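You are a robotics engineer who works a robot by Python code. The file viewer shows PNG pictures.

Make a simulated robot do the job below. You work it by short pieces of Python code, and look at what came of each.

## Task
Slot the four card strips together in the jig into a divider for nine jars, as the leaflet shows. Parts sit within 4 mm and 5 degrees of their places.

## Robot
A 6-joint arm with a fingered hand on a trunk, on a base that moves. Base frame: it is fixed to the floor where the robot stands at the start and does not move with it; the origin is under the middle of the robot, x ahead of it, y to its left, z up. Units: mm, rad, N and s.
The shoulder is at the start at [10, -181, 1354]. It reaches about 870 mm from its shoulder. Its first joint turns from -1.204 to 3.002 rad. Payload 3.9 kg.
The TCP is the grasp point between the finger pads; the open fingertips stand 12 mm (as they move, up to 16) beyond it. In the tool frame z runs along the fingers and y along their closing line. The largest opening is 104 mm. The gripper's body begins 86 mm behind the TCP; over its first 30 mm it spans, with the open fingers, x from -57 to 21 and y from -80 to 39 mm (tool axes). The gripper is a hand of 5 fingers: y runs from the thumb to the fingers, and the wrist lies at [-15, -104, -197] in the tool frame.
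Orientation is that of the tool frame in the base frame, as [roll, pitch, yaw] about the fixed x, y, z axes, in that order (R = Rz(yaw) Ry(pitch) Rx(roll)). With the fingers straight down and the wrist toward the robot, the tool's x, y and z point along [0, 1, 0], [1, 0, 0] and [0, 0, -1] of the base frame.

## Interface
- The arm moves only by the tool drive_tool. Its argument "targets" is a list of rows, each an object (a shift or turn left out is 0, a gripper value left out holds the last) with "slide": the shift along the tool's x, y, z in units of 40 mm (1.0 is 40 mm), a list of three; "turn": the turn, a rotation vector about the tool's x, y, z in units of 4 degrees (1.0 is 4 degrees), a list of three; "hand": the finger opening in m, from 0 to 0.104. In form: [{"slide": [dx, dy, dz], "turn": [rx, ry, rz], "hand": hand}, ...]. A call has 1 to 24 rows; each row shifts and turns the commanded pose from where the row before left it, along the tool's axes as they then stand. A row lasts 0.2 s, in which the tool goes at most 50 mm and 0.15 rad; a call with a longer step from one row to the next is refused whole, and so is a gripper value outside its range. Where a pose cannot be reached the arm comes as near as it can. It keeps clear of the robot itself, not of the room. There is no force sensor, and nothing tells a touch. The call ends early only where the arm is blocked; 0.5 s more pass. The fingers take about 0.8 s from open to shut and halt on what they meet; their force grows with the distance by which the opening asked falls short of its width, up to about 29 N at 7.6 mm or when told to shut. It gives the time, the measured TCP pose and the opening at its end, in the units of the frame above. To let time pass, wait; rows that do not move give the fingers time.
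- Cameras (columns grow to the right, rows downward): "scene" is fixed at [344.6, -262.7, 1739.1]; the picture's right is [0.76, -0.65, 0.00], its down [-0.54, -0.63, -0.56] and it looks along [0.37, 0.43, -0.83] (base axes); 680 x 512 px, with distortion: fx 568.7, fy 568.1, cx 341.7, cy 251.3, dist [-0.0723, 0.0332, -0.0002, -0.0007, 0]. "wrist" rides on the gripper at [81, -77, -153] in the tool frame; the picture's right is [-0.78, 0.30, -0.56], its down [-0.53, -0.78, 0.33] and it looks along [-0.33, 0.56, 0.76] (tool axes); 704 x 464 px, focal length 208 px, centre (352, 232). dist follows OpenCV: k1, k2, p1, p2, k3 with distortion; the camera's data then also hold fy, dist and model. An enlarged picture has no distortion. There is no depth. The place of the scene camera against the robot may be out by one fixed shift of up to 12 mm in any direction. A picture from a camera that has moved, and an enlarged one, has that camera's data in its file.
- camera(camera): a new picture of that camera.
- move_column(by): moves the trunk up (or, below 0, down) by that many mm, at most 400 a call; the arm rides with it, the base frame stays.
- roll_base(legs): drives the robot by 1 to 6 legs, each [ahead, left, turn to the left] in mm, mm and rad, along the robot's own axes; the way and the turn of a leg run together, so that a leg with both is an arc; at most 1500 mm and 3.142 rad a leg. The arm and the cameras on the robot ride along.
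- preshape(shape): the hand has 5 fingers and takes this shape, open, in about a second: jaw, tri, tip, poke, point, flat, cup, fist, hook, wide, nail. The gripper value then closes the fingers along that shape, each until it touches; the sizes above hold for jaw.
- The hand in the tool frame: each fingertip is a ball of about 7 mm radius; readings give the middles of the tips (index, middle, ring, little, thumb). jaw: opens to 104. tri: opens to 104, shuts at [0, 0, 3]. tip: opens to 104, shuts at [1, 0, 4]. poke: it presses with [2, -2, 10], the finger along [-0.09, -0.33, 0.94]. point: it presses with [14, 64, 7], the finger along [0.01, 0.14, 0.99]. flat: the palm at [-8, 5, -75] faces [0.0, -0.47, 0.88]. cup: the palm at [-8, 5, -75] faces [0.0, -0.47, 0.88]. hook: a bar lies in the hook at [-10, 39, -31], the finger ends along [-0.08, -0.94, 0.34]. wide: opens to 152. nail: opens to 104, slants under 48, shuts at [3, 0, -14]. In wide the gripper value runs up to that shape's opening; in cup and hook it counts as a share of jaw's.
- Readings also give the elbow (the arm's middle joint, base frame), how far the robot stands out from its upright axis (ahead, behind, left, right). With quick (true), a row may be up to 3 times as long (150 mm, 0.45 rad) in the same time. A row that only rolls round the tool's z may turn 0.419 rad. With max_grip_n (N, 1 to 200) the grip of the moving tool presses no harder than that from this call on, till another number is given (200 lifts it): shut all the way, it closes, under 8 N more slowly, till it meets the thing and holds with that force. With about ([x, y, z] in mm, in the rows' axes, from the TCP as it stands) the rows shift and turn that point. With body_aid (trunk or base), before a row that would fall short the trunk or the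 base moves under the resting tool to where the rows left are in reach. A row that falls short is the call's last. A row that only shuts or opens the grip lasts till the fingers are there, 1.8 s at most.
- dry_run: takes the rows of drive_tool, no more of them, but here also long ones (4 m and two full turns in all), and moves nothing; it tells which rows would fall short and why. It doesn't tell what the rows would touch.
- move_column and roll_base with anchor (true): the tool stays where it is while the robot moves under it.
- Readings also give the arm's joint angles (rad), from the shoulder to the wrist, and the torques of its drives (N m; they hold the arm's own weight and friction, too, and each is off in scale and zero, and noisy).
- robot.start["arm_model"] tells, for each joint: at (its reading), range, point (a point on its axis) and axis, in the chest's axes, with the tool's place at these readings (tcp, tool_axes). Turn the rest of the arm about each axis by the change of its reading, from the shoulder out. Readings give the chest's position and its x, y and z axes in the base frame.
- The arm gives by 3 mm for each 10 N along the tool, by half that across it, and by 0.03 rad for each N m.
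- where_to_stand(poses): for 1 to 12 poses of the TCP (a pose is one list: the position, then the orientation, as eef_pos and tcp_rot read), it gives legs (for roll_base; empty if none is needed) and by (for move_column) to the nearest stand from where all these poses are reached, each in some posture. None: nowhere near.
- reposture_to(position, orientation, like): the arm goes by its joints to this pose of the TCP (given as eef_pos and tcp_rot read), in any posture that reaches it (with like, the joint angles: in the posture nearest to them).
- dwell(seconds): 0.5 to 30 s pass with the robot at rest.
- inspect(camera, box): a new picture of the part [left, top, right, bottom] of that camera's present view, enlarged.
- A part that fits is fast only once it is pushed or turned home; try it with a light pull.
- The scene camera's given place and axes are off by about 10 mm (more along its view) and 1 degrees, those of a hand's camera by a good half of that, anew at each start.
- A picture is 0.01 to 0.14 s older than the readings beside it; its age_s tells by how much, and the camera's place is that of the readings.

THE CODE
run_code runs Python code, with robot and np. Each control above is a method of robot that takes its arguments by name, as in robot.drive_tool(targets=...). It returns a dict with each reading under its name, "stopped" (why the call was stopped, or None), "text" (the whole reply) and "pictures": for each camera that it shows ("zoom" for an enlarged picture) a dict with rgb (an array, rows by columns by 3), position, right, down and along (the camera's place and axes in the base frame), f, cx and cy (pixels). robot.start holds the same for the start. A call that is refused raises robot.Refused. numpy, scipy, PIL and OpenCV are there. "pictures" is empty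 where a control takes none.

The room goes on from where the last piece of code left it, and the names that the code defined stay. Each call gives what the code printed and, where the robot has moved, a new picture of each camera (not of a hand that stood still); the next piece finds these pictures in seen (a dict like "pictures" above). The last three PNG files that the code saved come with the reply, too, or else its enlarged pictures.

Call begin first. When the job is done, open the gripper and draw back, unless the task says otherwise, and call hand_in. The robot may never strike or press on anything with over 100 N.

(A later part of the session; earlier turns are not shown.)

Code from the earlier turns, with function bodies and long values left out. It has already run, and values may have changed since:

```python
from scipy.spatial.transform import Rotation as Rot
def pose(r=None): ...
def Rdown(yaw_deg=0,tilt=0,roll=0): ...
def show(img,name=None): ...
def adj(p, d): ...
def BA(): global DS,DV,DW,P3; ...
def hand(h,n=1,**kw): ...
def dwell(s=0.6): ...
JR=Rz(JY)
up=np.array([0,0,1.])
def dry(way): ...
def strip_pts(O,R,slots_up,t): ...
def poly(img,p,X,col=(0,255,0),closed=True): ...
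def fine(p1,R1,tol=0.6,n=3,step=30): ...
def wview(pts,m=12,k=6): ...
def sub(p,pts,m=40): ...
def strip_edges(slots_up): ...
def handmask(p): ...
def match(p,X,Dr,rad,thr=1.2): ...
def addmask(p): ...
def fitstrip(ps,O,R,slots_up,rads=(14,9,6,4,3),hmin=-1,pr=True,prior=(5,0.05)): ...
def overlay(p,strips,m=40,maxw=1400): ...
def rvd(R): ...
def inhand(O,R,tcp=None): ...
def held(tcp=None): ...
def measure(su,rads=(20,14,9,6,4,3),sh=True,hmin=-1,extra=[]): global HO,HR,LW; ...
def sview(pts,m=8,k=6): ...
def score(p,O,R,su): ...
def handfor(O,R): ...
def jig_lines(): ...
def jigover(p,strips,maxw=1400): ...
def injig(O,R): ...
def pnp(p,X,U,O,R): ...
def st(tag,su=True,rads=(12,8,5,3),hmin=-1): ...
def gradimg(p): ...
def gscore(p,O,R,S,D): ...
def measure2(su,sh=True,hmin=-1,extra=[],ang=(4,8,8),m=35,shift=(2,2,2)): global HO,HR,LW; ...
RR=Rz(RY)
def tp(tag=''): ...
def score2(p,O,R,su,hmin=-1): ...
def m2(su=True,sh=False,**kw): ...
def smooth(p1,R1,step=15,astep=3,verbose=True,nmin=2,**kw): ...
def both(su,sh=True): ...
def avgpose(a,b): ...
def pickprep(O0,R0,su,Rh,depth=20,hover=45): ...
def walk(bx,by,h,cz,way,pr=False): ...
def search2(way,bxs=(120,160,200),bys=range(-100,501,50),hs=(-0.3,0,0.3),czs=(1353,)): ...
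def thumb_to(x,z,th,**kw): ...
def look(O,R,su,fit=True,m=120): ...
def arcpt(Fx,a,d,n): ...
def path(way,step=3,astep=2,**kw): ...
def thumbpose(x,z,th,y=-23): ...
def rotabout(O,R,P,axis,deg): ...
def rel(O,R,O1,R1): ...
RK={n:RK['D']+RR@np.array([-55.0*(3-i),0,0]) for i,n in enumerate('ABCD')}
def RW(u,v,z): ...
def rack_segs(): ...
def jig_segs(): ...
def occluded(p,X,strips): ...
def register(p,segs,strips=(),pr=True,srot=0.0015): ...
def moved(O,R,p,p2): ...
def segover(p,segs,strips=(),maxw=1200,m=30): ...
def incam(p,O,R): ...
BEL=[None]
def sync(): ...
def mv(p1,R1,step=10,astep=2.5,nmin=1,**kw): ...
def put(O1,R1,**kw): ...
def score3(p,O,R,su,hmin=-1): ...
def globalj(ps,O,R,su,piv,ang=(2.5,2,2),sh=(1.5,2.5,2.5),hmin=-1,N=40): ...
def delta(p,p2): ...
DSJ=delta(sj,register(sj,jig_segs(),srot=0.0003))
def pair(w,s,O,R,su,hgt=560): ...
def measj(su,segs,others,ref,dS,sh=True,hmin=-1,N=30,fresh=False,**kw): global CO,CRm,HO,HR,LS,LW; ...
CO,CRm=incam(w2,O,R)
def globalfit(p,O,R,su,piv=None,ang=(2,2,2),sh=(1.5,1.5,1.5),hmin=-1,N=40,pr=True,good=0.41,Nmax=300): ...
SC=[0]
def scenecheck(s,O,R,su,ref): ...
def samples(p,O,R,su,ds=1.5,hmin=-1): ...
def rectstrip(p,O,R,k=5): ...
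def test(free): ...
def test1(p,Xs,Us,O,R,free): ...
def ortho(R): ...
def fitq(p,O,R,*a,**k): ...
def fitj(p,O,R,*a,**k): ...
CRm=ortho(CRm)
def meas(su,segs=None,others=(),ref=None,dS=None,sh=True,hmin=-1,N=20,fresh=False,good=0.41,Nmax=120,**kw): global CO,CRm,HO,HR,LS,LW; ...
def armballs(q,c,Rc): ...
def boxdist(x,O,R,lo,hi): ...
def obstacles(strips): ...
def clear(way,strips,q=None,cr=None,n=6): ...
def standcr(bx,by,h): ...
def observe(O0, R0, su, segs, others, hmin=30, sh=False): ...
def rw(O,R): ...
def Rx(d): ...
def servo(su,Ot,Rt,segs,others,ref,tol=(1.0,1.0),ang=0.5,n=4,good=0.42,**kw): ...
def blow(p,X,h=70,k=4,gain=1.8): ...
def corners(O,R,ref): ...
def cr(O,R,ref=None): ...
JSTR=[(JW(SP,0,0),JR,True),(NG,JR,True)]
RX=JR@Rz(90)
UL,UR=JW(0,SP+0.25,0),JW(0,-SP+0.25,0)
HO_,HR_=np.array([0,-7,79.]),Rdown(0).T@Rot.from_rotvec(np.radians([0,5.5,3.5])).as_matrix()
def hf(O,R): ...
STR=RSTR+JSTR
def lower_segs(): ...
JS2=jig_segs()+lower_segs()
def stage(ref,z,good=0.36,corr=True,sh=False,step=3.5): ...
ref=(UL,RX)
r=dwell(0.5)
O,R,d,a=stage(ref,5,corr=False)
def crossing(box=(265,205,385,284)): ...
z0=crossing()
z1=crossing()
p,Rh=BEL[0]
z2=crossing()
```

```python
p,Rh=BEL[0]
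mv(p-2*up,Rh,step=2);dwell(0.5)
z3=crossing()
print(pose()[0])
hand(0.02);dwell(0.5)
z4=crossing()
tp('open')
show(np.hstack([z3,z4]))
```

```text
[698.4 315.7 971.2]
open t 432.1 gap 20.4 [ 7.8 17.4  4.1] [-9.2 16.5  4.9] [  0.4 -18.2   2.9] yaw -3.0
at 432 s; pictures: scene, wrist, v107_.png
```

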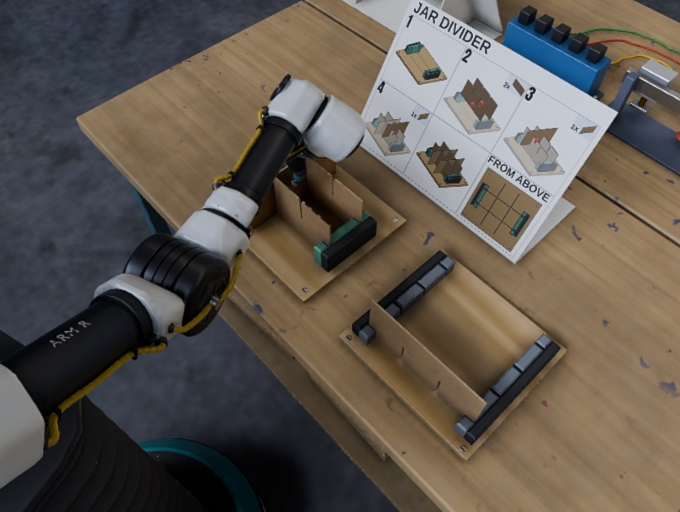

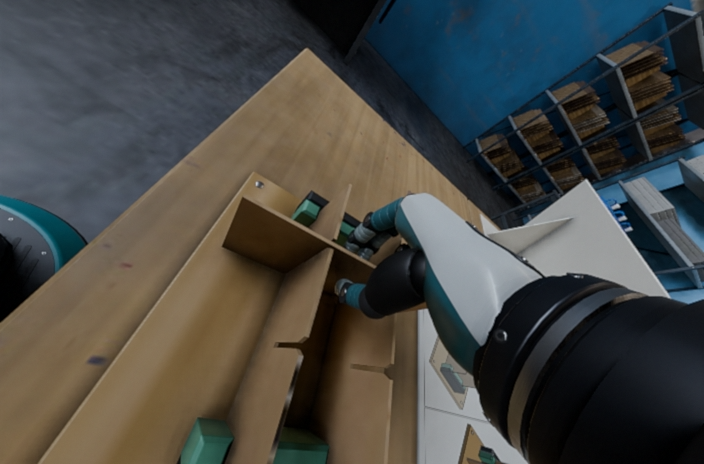

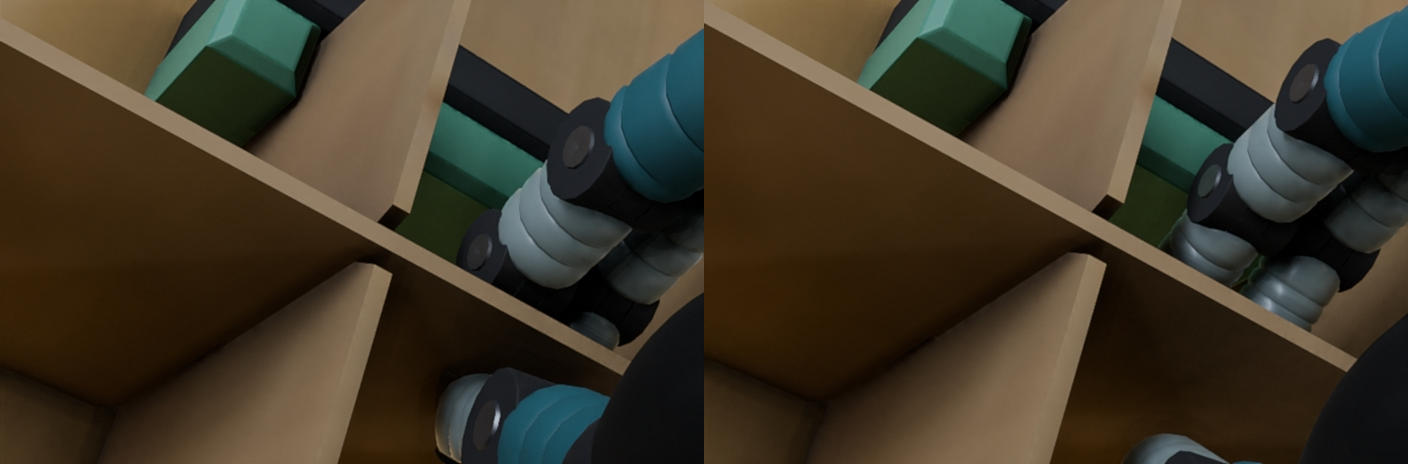

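```python
sync();p,Rh=BEL[0]
mv(p+30*up,Rh,step=5);mv(p+110*up,Rh,step=12)
dwell(0.5)
print(STR, JSTR)
c=adj(robot.camera(camera='wrist')['pictures']['wrist'],DW)
w=addmask(wview(np.r_[strip_pts(UL,RX,False,0),strip_pts(UR,RX,False,0)],20))
show(overlay(w,[(UL,RX,False)],maxw=1100))
```

```text
[(array([642.72, -84.97, 891.5 ]), array([[ 1.  , -0.06,  0.  ],
       [ 0.06,  1.  ,  0.  ],
       [ 0.  ,  0.  ,  1.  ]]), False), (array([697.61, -81.4 , 891.5 ]), array([[ 1.  , -0.06,  0.  ],
       [ 0.06,  1.  ,  0.  ],
       [ 0.  ,  0.  ,  1.  ]]), False), (array([738.66, 282.58, 891.3 ]), array([[ 1.  , -0.06,  0.  ],
       [ 0.06,  1.  ,  0.  ],
       [ 0.  ,  0.  ,  1.  ]]), True), (array([665.91, 277.87, 891.3 ]), array([[ 1.  , -0.06,  0.  ],
       [ 0.06,  1.  ,  0.  ],
       [ 0.  ,  0.  ,  1.  ]]), True)] [(array([738.66, 282.58, 891.3 ]), array([[ 1.  , -0.06,  0.  ],
       [ 0.06,  1.  ,  0.  ],
       [ 0.  ,  0.  ,  1.  ]]), True), (array([665.91, 277.87, 891.3 ]), array([[ 1.  , -0.06,  0.  ],
       [ 0.06,  1.  ,  0.  ],
       [ 0.  ,  0.  ,  1.  ]]), True)]
at 436 s; pictures: scene, wrist, v108_.png
```

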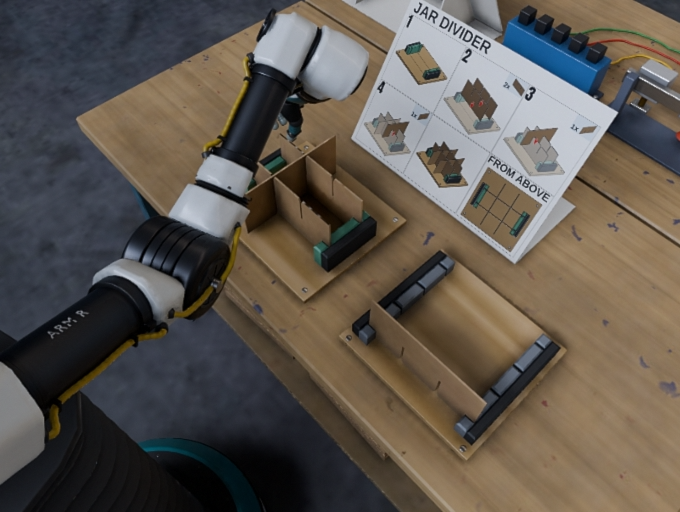

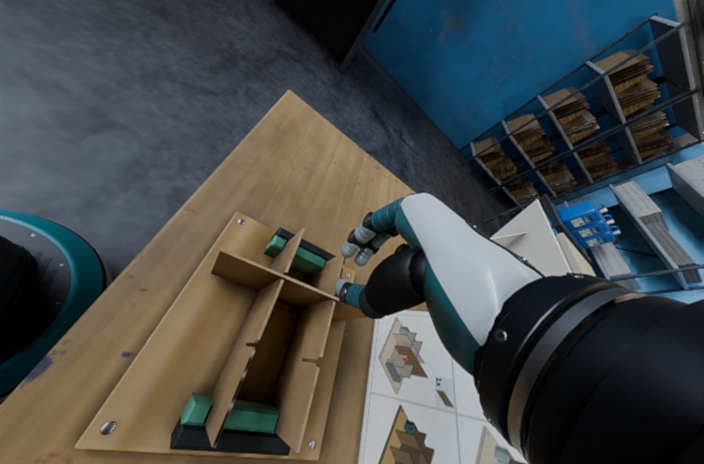

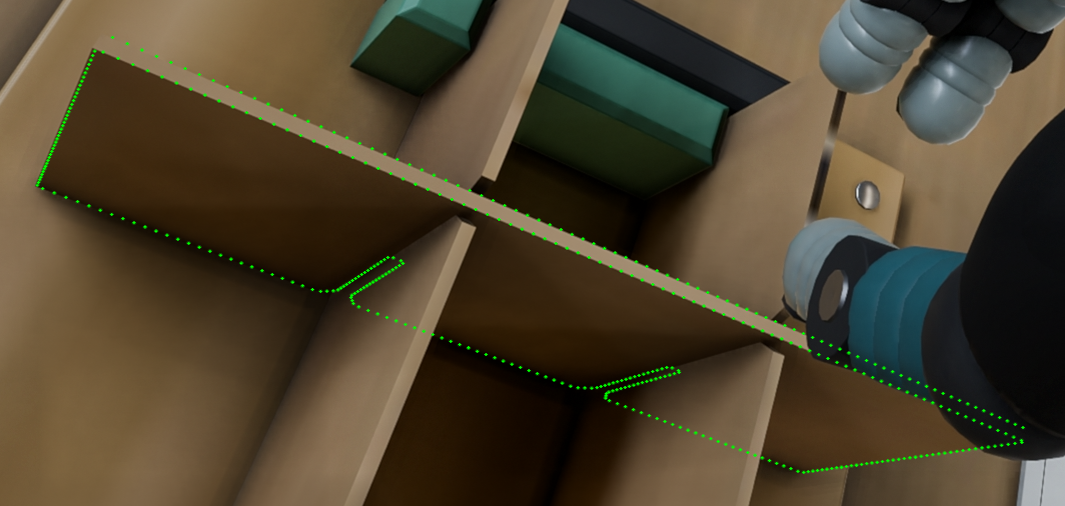

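```python
JSTR3=JSTR+[(UL,RX,False)]
STR=[STR[0]]+JSTR3
Rg=RR@Rdown(0)
A=RK['A']
print(HO_,rvd(Rdown(0)@HR_))
p,Rh=pose()
way=[(np.array([660,150,1091.]),Rot.from_matrix(JR@Rot.from_euler('z',45,degrees=True).as_matrix()@Rdown(0)).as_matrix()),(A+190*up,Rg),(A+125*up,Rg),(A+80*up,Rg),hf(A+120*up,RR),hf(UR+120*up,RX),hf(UR+60*up,RX),hf(UR,RX)]
clear(way,STR);dry(way)
```

```text
[ 0. -7. 79.] [0.  5.5 3.5]
[ 660.  150. 1091.] margin 0.21 clear (129, 15, 2) [ 0.57  0.13  0.    1.84  0.41 -1.79 -0.28]
[ 642.72  -84.97 1081.5 ] margin 0.23 clear (138, 15, 0) [-0.05  1.11  0.    2.13  0.67 -1.31  0.84]
[ 642.72  -84.97 1016.5 ] margin 0.40 clear (78, 15, 0) [-0.06  0.87  0.    2.03  0.5  -1.29  0.68]
[642.72 -84.97 971.5 ] margin 0.50 clear (42, 15, 0) [-0.07  0.74  0.    1.94  0.41 -1.22  0.6 ]
[ 642.12  -85.2  1090.81] margin 0.33 clear (57, 15, 0) [-0.25  1.32  0.    2.19  0.56 -1.13  1.15]
[ 704.86  243.5  1090.61] margin 0.24 clear (136, 15, 0) [ 0.92  0.08  0.    1.21  0.76 -1.76 -0.95]
[ 704.86  243.5  1030.61] margin 0.26 clear (80, 15, 2) [ 0.86  0.07  0.    1.12  0.74 -1.65 -1.05]
[704.86 243.5  970.61] margin 0.37 clear (26, 15, 2) [ 0.83  0.07  0.    0.97  0.74 -1.52 -1.16]
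every row is in reach
at 436 s; pictures: scene, wrist
```

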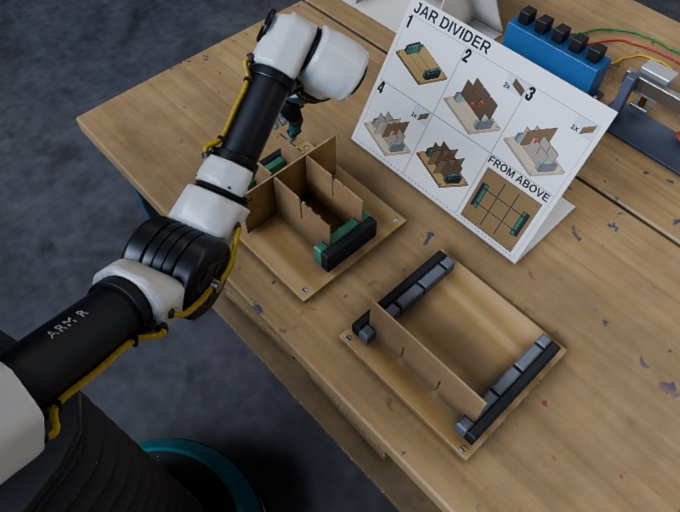

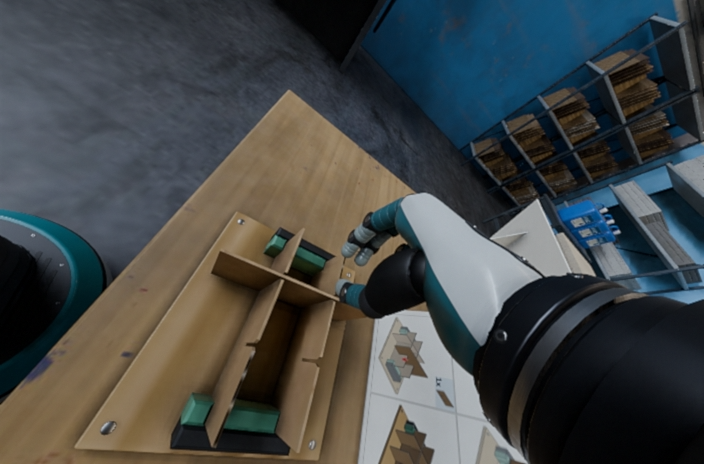

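```python
sync()
mv(*way[0],step=20,astep=4);mv(A+190*up,Rg,step=20,astep=4)
hand(0.03)
mv(A+125*up,Rg,step=12);dwell(0.5)
O0,R0_=observe(A,RR,False,None,None,sh=True)
tp('over')
```

```text
score 0.51 (16) seen [ 0.22  0.24 -0.26] [-0.01  0.1  -0.04]
over t 444.6 gap 29.3 [ 8.3 21.7  4.1] [-8.9 21.4  3.9] [  0.2 -22.7   3.3] yaw -1.0
at 445 s; pictures: scene, wrist, v109_.png
```

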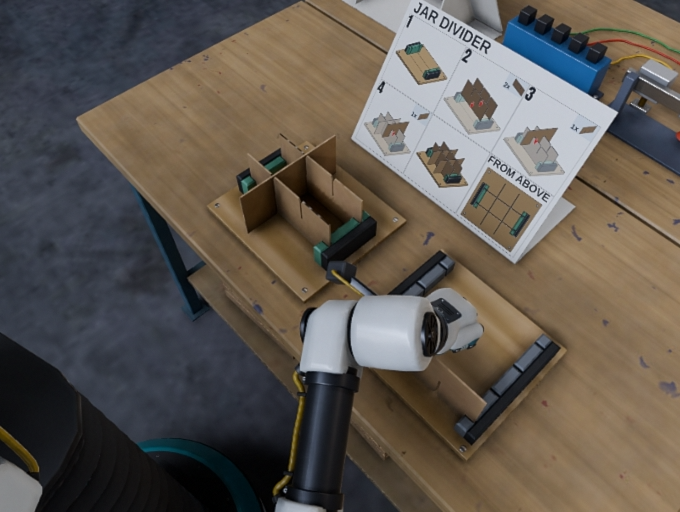

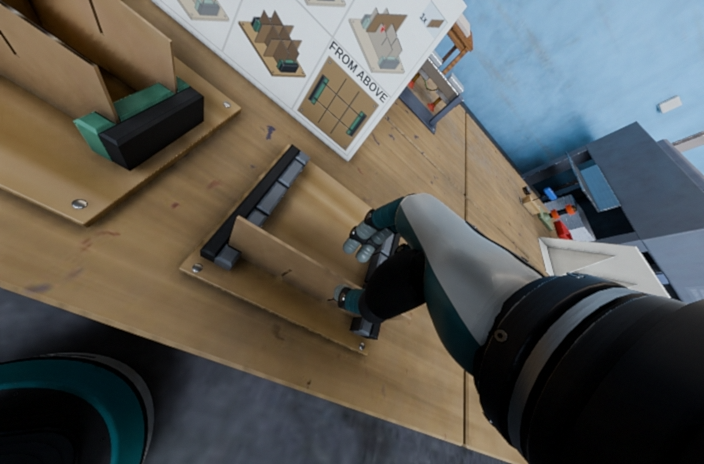

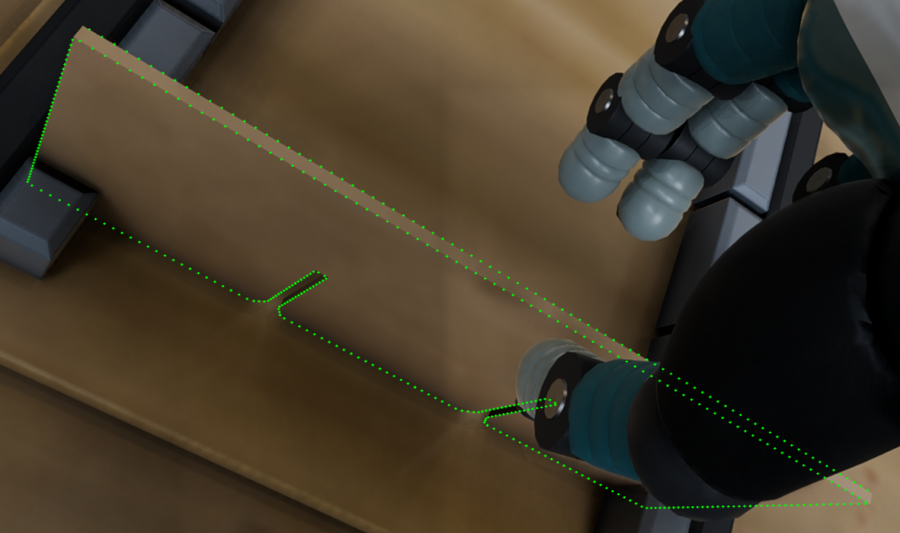

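```python
mv(O0+R0_@[0,0,80],Rg,step=8);dwell(0.5)
hand(0.0,max_grip_n=200);dwell(0.5);tp('shut')
HO,HR=inhand(O0,R0_,BEL[0])
p,Rh=BEL[0]
mv(p+38*up,Rh,step=5);dwell(0.5)
O,R=meas(False,ref=(A,RR),fresh=True);tp('lifted')
```

```text
shut t 449.6 gap 0.0 [8.4 5.3 3.7] [-10.1   4.9   3. ] [ 0.5 -7.7  2. ] yaw -1.2
score 0.50 (20) in hand [-1.37 -5.15 79.1 ] [-0.27  3.57  0.78]   -> rel [-5.3  -0.24 38.41] [-0.45  3.66  0.91]
lifted t 452.2 gap 0.0 [7.2 3.9 4.4] [-10.1   4.9   3. ] [ 0.5 -7.7  2. ] yaw 3.3
at 452 s; pictures: scene, wrist, v110_.png
```

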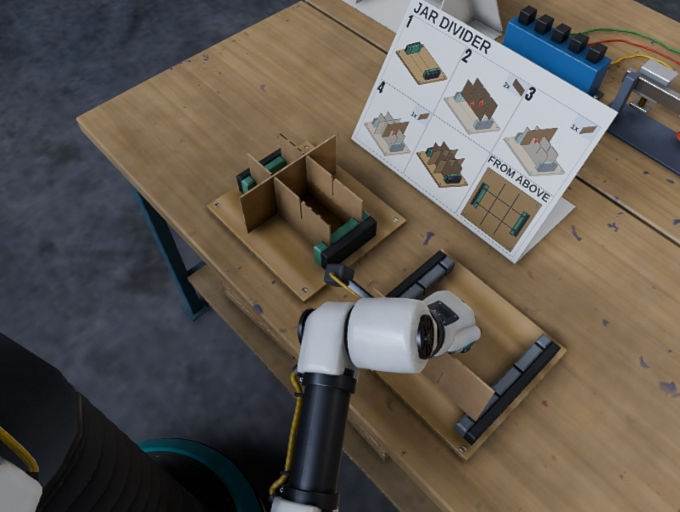

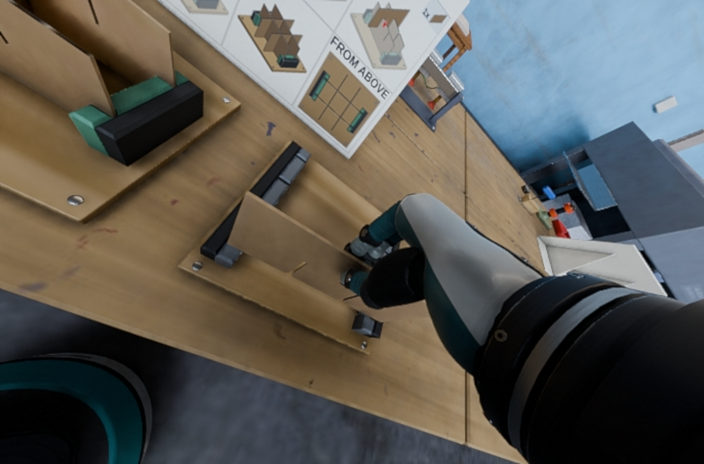

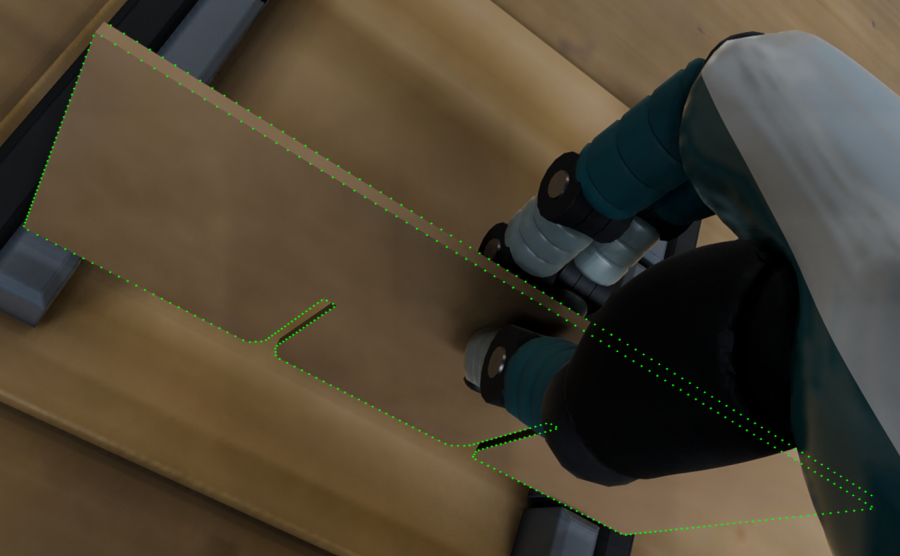

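```python
put(A+125*up,RR,step=8);dwell(0.5)
O,R=meas(False,ref=(A+125*up,RR),sh=False);tp('up')
ref=(UR,RX)
assert SC[0]>0.38
mv(*handfor(UR+122*up,RX),step=11,astep=2.5);dwell(0.5)
print(len(JS2))
O,R=meas(False,JS2,JSTR3,ref);tp('over')
```

```text
score 0.50 (20) in hand [-2.25 -6.71 80.69] [-0.1   4.18  1.64]   -> rel [-0.89 -1.98  0.23] [0.14 0.36 0.73]
up t 455.9 gap 0.0 [7.2 3.9 4.4] [-10.1   4.9   3. ] [-1.  -6.4  2.1] yaw 3.3
94
score 0.25 (119) in hand [  5.07 -13.87  70.04] [ 7.66 14.39 14.49] [reg 495/655 shift [ 1.38 -2.15 -1.07] rot [ 0.42 -0.13  0.09] ]
  -> rel [ -7.65   4.78 129.64] [ 7.26  9.44 13.04]
over t 465.2 gap 0.0 [8.1 2.8 4.2] [-7.   5.8  3.5] [-1.  -6.4  2.1] yaw 11.2
at 465 s; pictures: scene, wrist, v111_.png
```

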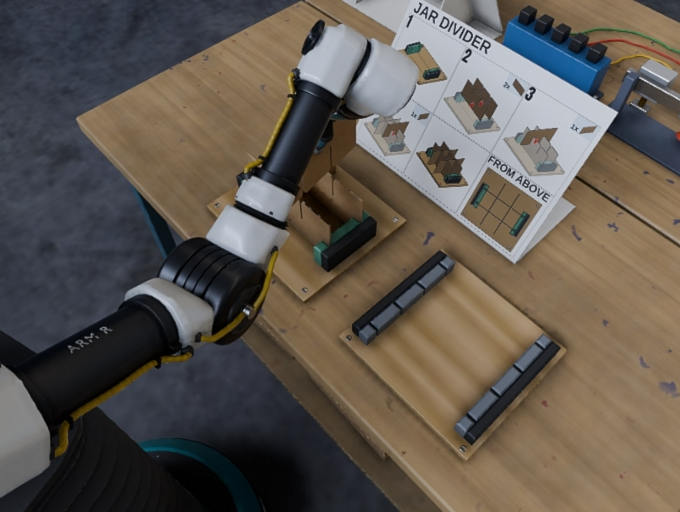

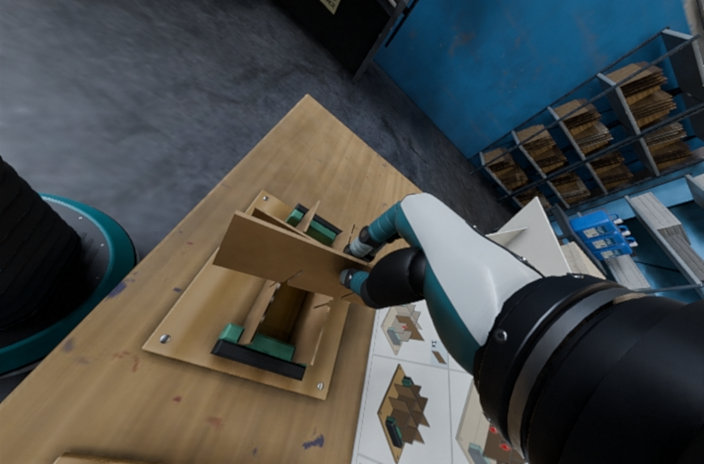

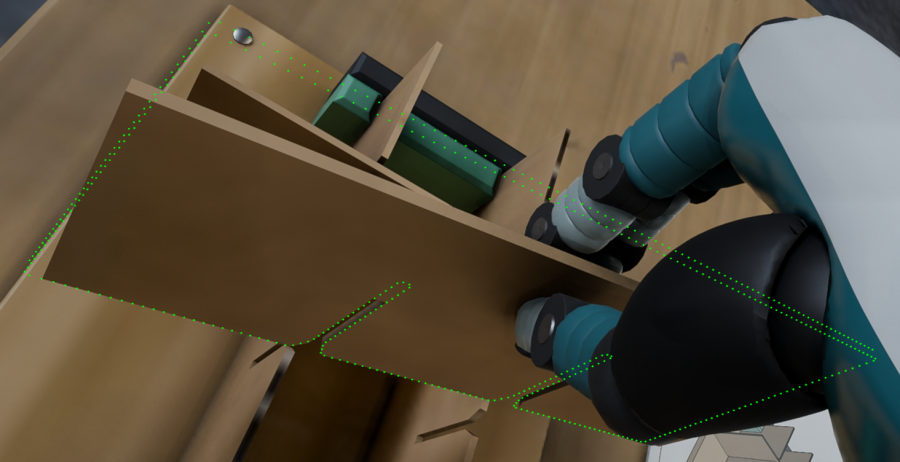

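```python
def refit(yaws=(6,10,14,18),tilts=(1,4,8)):
    global CO,CRm,HO,HR
    p,Rh=pose();best=None
    c=adj(robot.camera(camera='wrist')['pictures']['wrist'],DW)
    Rb=Rh@Rdown(0)
    w=addmask(wview(strip_pts(p-80*Rb[:,2],Rb@Rot.from_euler('z',10,degrees=True).as_matrix(),False,0),35))
    for y in yaws:
        for t in tilts:
            R=Rb@Rot.from_euler('yz',[t,y],degrees=True).as_matrix();O=p-R@[0,0,80.5]+Rh@[-2,-1,0]
            O,R=globalfit(w,O,R,False,hmin=-1,N=6,good=0.0,Nmax=6)
            if best is None or SC[0]>best[0]:best=(SC[0],O,R)
    sc,O,R=best;CO,CRm=incam(w,O,R);a,b=inhand(O,R);print('\nbest',sc,a,rvd(Rdown(0)@b));return w,O,R
w,O,R=refit()
show(overlay(w,[(O,R,False)],maxw=1000))
```

```text
score 0.24 (5) score 0.45 (5) score 0.25 (5) score 0.25 (5) score 0.35 (5) score 0.35 (5) score 0.35 (5) score 0.45 (5) score 0.45 (5) score 0.45 (5) score 0.34 (5) score 0.20 (5) 
best 0.44845911130843435 [  1.37 -11.03  79.53] [ 1.8   7.65 12.22]
at 465 s; pictures: v112_.png
```

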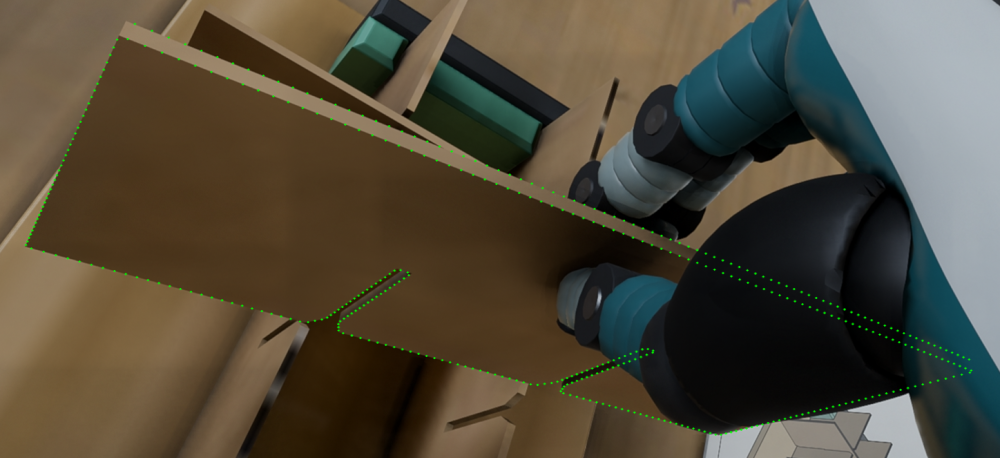

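```python
dwell(0.6)
O,R=meas(False,JS2,JSTR3,ref);tp('now')
way=[handfor(UR+z*up,RX) for z in (120,60,0)]
clear(way,JSTR3);dry(way)
```

```text
score 0.44 (20) in hand [  0.1  -11.1   79.44] [0.88 7.73 9.49] [reg 615/833 shift [ 1.55 -1.39 -0.45] rot [ 0.29 -0.06  0.08] ]
  -> rel [ -4.31  -0.16 120.76] [0.65 3.1  7.69]
now t 465.8 gap 0.0 [8.1 2.8 4.2] [-9.3  6.3  4.2] [-1.  -6.4  2.1] yaw 11.4
[ 702.94  245.11 1091.39] margin 0.23 clear (136, 15, 1) [ 0.85  0.08  0.    1.33  0.75 -1.72 -0.84]
[ 702.94  245.11 1031.39] margin 0.31 clear (77, 15, 1) [ 0.78  0.07  0.    1.25  0.74 -1.61 -0.94]
[702.94 245.11 971.39] margin 0.42 clear (21, 15, 1) [ 0.75  0.07  0.    1.12  0.74 -1.48 -1.04]
every row is in reach
at 466 s; pictures: scene, wrist, v113_.png
```

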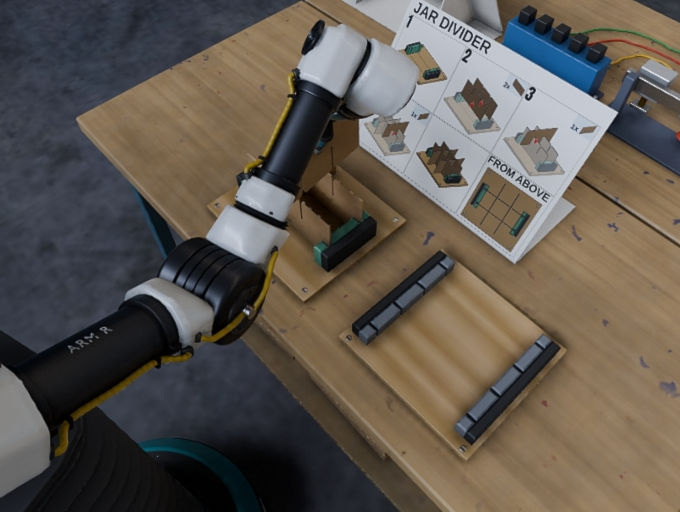

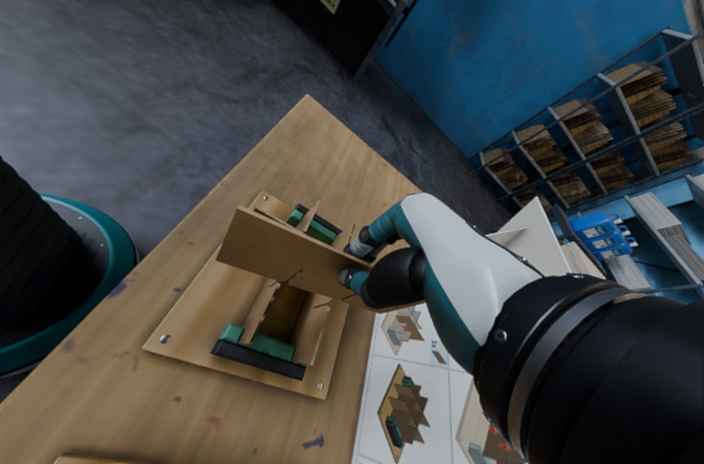

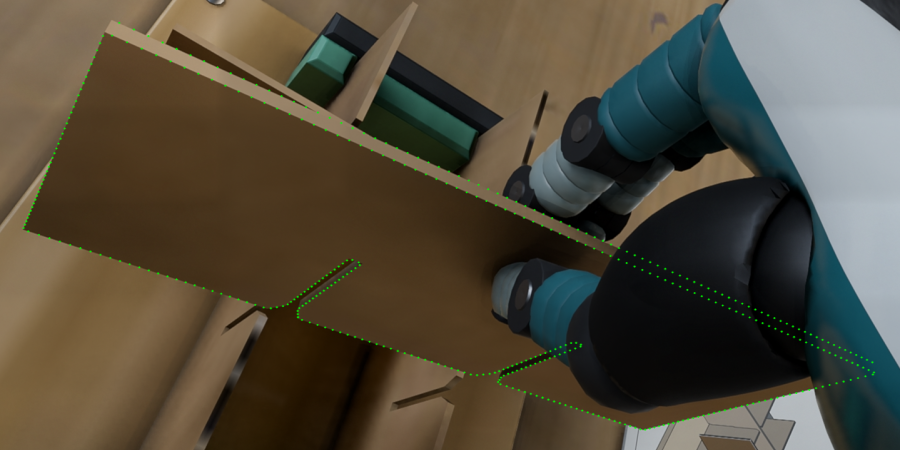

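```python
for i in range(4):
    dwell(0.7)
    O,R=meas(False,None,(),ref,sh=(i==3),N=15,Nmax=40,ang=(1,1.5,3));tp('   ')
    if SC[0]<0.38: refit((0,4,8,12,16),(4,8))
```

```text
score 0.44 (16) in hand [  0.17 -11.03  79.53] [0.87 7.74 9.46]   -> rel [ -4.12   1.45 120.67] [0.74 3.39 7.58]
    t 466.5 gap 0.0 [8.1 2.8 4.2] [-9.3  6.3  4.2] [-1.  -6.4  2.1] yaw 11.4
score 0.44 (17) in hand [  0.21 -10.89  79.54] [0.38 7.54 6.3 ]   -> rel [ -3.98   1.49 120.67] [0.37 3.2  4.41]
    t 467.2 gap 0.0 [8.8 2.8 3.7] [-8.5  4.6  3.6] [-0.1 -7.7  1.9] yaw 5.9
score 0.45 (16) in hand [  0.22 -10.98  79.54] [0.38 7.53 6.3 ]   -> rel [ -3.97   1.49 120.66] [0.37 3.18 4.41]
    t 467.9 gap 0.0 [8.8 2.8 3.7] [-8.5  4.6  3.6] [-0.1 -7.7  1.9] yaw 5.9
score 0.45 (16) in hand [  0.22 -10.95  79.59] [0.38 7.53 6.29]   -> rel [ -3.94   1.5  120.61] [0.36 3.19 4.4 ]
    t 468.6 gap 0.0 [8.8 2.8 3.7] [-8.5  4.6  3.6] [-0.1 -7.7  1.9] yaw 5.9
at 469 s; pictures: scene, wrist, v114_.png
```

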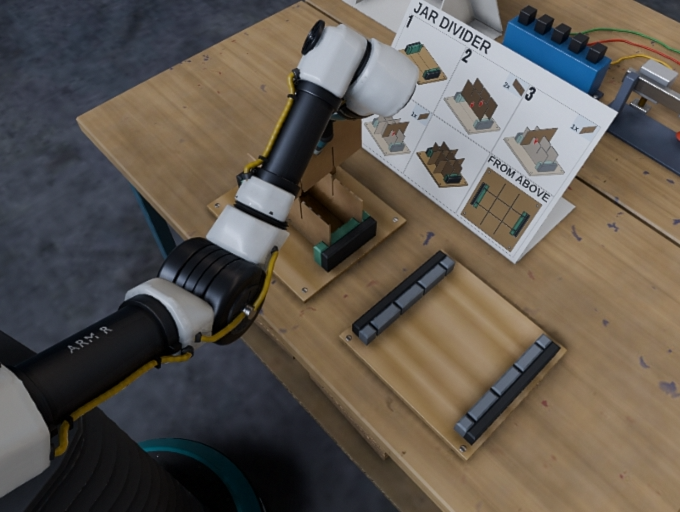

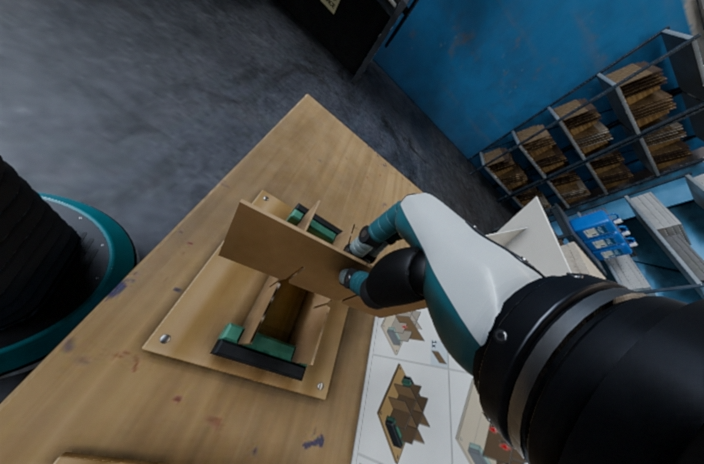

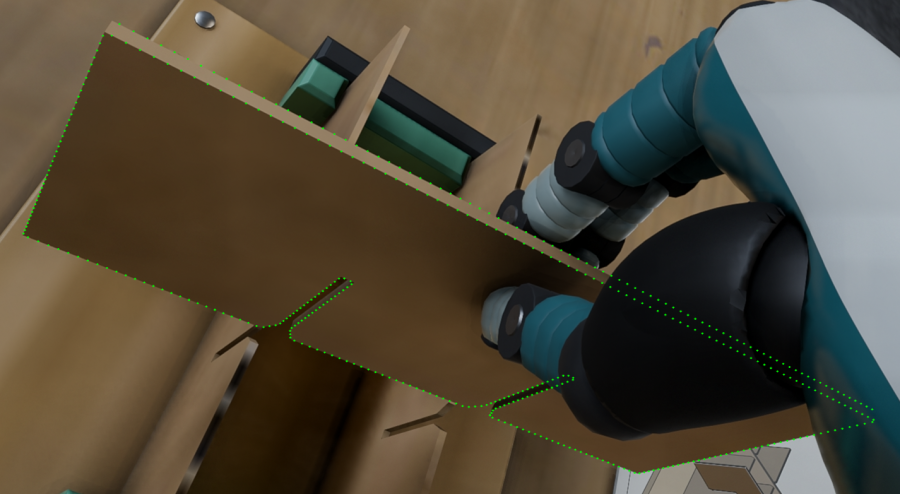

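```python
O,R=meas(False,JS2,JSTR3,ref,sh=False)
O,R,ok=servo(False,UR+108*up,RX,JS2,JSTR3,ref,tol=(0.8,0.8),ang=0.5,n=4,good=0.40,Nmax=50)
print(ok);tp('servo')
LS=adj(sview(strip_pts(O,R,False,0),12),DSJ);scenecheck(LS,O,R,False,ref)
show(pair(LW,LS,O,R,False,480))
```

```text
score 0.45 (20) in hand [  0.23 -10.96  79.57] [0.39 7.53 6.3 ] [reg 604/816 shift [ 1.75 -1.68 -0.61] rot [ 0.33 -0.03  0.09] ]
  -> rel [ -4.26  -0.2  120.59] [0.31 2.86 4.5 ]
score 0.45 (20) in hand [  0.95 -11.37  78.43] [0.4  7.36 6.1 ] [reg 579/835 shift [ 2.96 -0.65 -0.31] rot [0.13 0.14 0.14] ]
  -> rel [ -0.79  -0.37 108.68] [ 0.25  0.31 -0.02]
True
servo t 470.4 gap 0.0 [8.8 2.8 3.7] [-8.5  4.6  3.6] [-0.1 -7.7  1.9] yaw 5.9
   scene 0.32 cross-ray diff [ 0.25 -0.85 -0.51] rot diff [-0.63 -0.69 -0.39]
at 470 s; pictures: scene, wrist, v115_.png
```

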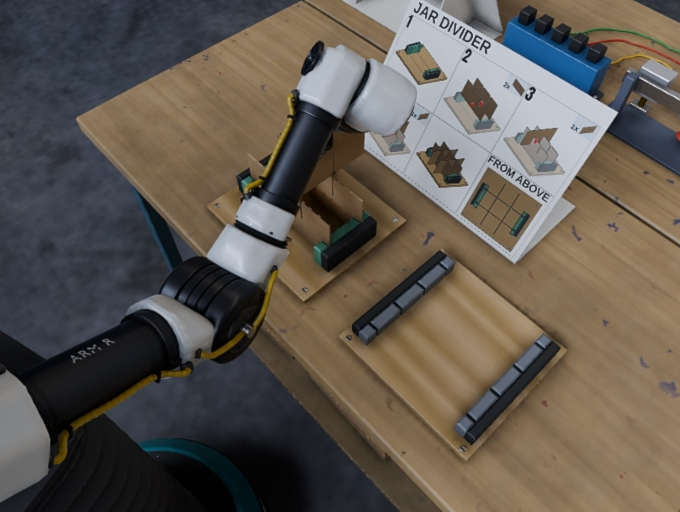

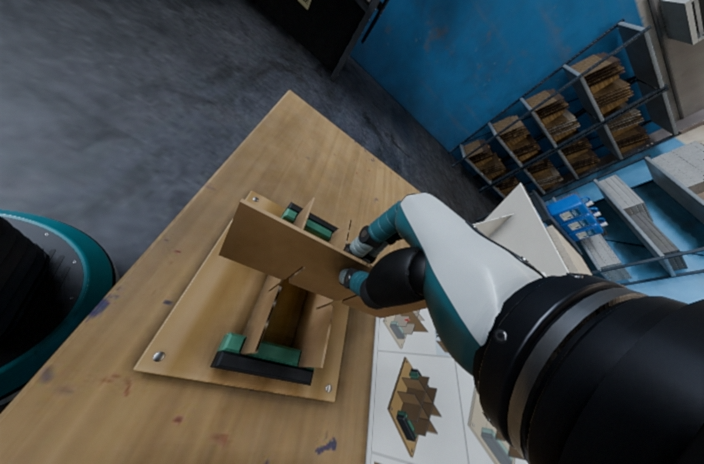

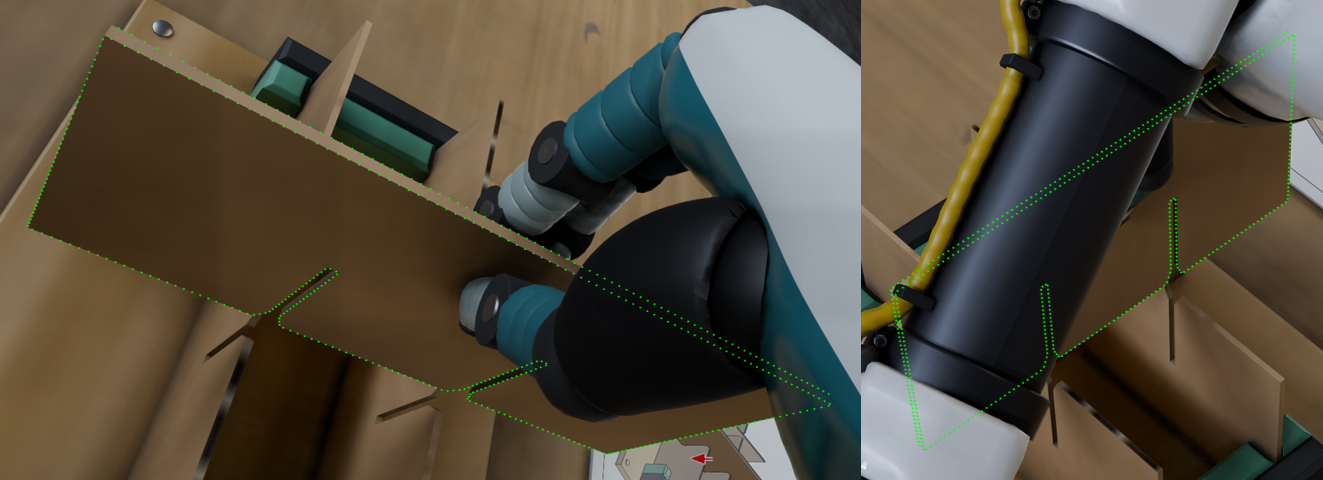

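```python
def stage(ref,z,good=0.36,corr=True,sh=False,step=3.5):
    if corr:put(ref[0]+z*up,ref[1],step=step,astep=0.5)
    dwell(0.5);O,R=meas(False,JS2,JSTR3,ref,None,good=good,sh=sh,Nmax=50,ang=(1,1,1));d,a=rel(O,R,*ref);tp('   ');return O,R,d,a
for z in (96,84):
    O,R,d,a=stage(ref,z,step=3)
    if abs(d[2]-z)>3 or abs(a[0])>1.5 or SC[0]<0.33 or abs(d[0])>2 or abs(d[1])>2: print('STOP');break
LS=adj(sview(strip_pts(O,R,False,0),12),DSJ)
show(pair(LW,LS,O,R,False,480))
```

```text
score 0.44 (20) in hand [  1.   -11.43  78.3 ] [0.9  7.51 6.92] [reg 583/813 shift [ 1.47 -1.   -1.  ] rot [0.18 0.04 0.12] ]
  -> rel [ 0.71  1.08 95.6 ] [ 0.31 -0.1   0.87]
    t 472.3 gap 0.0 [8.8 2.8 3.7] [-8.5  4.6  3.6] [-0.1 -7.7  1.9] yaw 5.9
score 0.46 (20) in hand [  1.32 -12.45  79.86] [0.83 7.54 6.88] [reg 581/798 shift [2.16 0.74 0.63] rot [0.1  0.18 0.15] ]
  -> rel [-0.96  0.28 84.12] [ 0.13  0.22 -0.18]
    t 473.9 gap 0.0 [8.8 2.8 3.7] [-8.5  4.6  3.6] [-0.1 -7.7  1.9] yaw 5.9
at 474 s; pictures: scene, wrist, v116_.png
```

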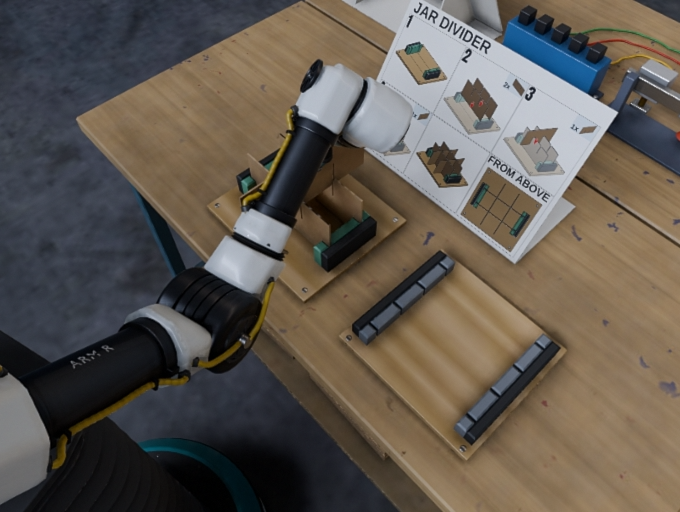

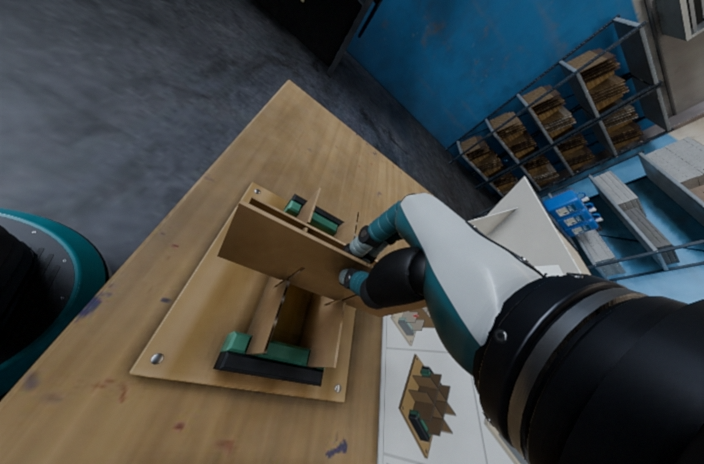

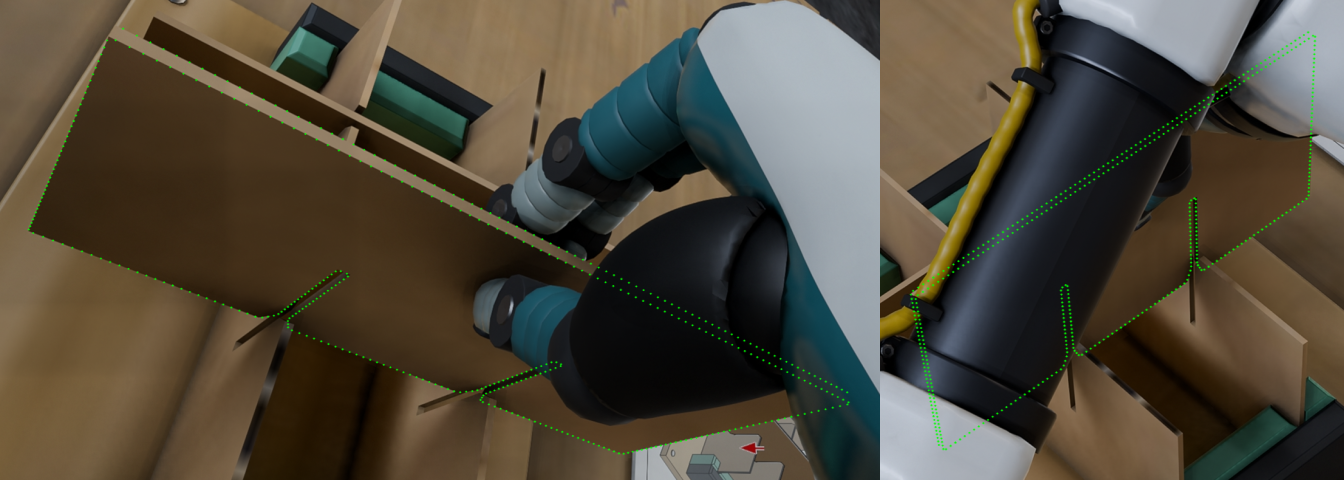

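```python
for z in (60,42):
    O,R,d,a=stage(ref,z,step=3)
    if abs(d[2]-z)>3 or abs(a[0])>1.2 or SC[0]<0.33 or abs(d[0])>1.5 or abs(d[1])>1.5 or abs(a[2])>0.9: print('STOP');break
LS=adj(sview(strip_pts(O,R,False,0),12),DSJ)
show(pair(LW,LS,O,R,False,480))
```

```text
score 0.43 (20) in hand [ -0.44 -11.7   78.99] [0.79 7.53 6.94] [reg 590/763 shift [ 1.13 -0.04 -0.93] rot [0.23 0.08 0.12] ]
  -> rel [-0.25 -0.06 59.44] [-0.03  0.09 -0.15]
    t 476.4 gap 0.0 [8.8 2.8 3.7] [-8.5  4.6  3.6] [-0.1 -7.7  1.9] yaw 5.9
score 0.42 (20) in hand [  3.02 -11.53  75.81] [2.8  7.35 3.77] [reg 509/726 shift [-1.42 -0.5  -1.25] rot [-0.04 -0.4   0.01] ]
  -> rel [ 0.77  0.97 50.62] [ 1.36 -0.5  -3.27]
    t 478.4 gap 0.0 [7.2 3.7 3.9] [-8.5  4.6  3.6] [-0.1 -7.7  1.9] yaw 3.3
STOP
at 478 s; pictures: scene, wrist, v117_.png
```

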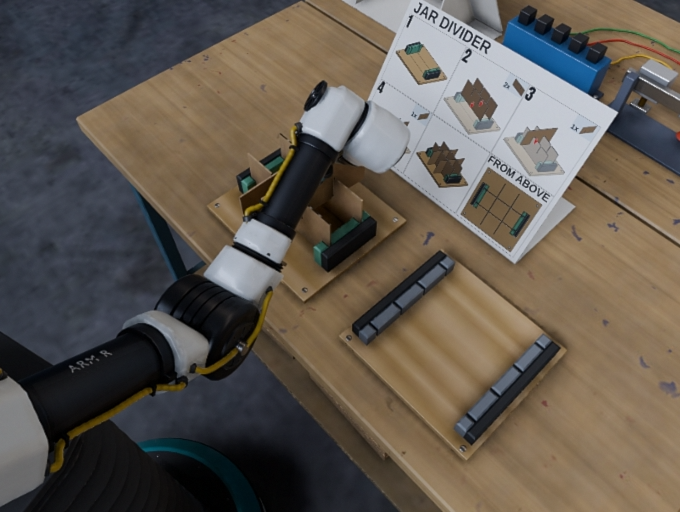

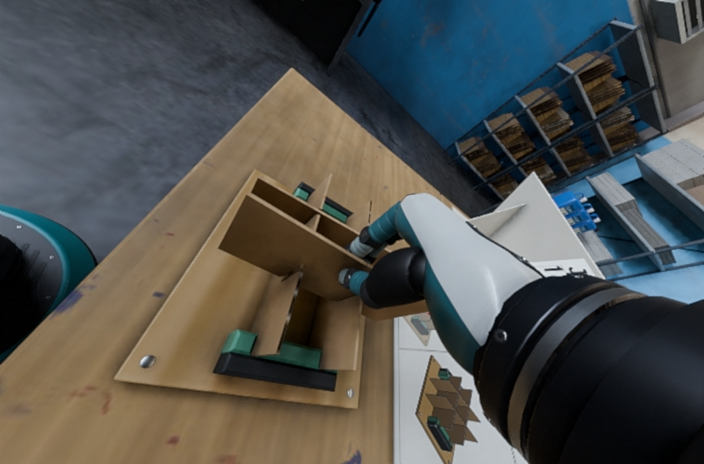

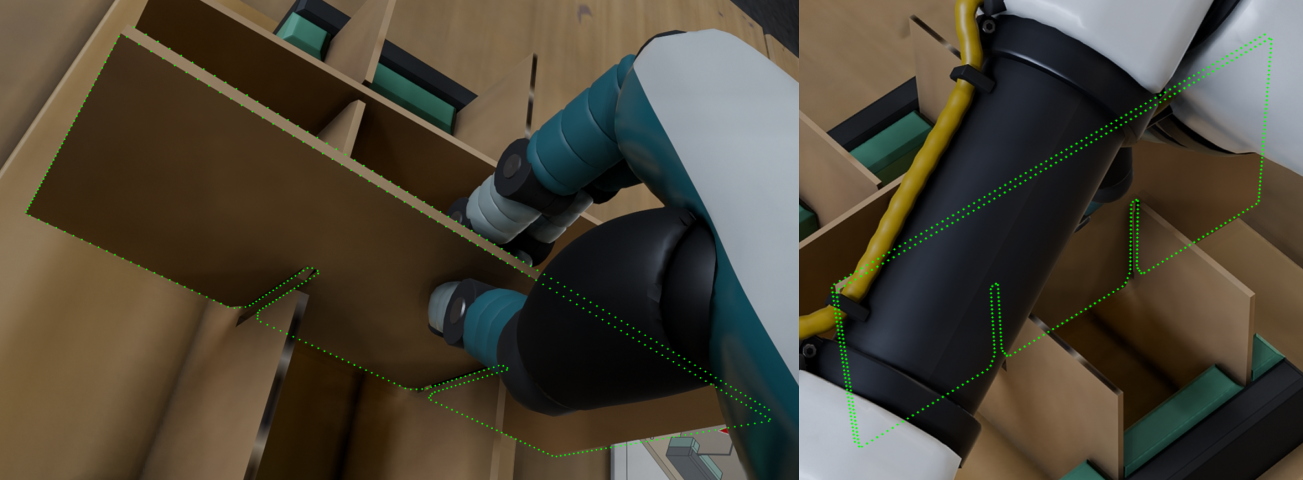

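```python
sync();p,Rh=BEL[0]
mv(p+12*up,Rh,step=3)
dwell(0.5)
O,R,d,a=stage(ref,58,corr=False)
dwell(0.7)
O,R,d,a=stage(ref,58,corr=False)
LS=adj(sview(strip_pts(O,R,False,0),12),DSJ)
show(pair(LW,LS,O,R,False,480))
```

```text
score 0.48 (20) in hand [  0.7  -11.45  80.2 ] [0.62 6.84 3.15] [reg 582/741 shift [-1.72 -0.17 -2.21] rot [ 0.28 -0.4  -0.22] ]
  -> rel [ 2.55  0.43 53.5 ] [-0.56 -1.   -4.27]
    t 480.5 gap 0.0 [7.2 3.7 3.9] [-8.5  4.6  3.6] [ 0.7 -7.2  2.2] yaw 3.3
score 0.47 (20) in hand [  0.79 -11.52  80.2 ] [0.63 6.81 3.15] [reg 574/734 shift [-1.64 -0.14 -2.27] rot [ 0.29 -0.38 -0.21] ]
  -> rel [ 2.59  0.47 53.42] [-0.54 -1.04 -4.26]
    t 481.7 gap 0.0 [7.2 3.7 3.9] [-8.5  4.6  3.6] [ 0.7 -7.2  2.2] yaw 3.3
at 482 s; pictures: scene, wrist, v118_.png
```

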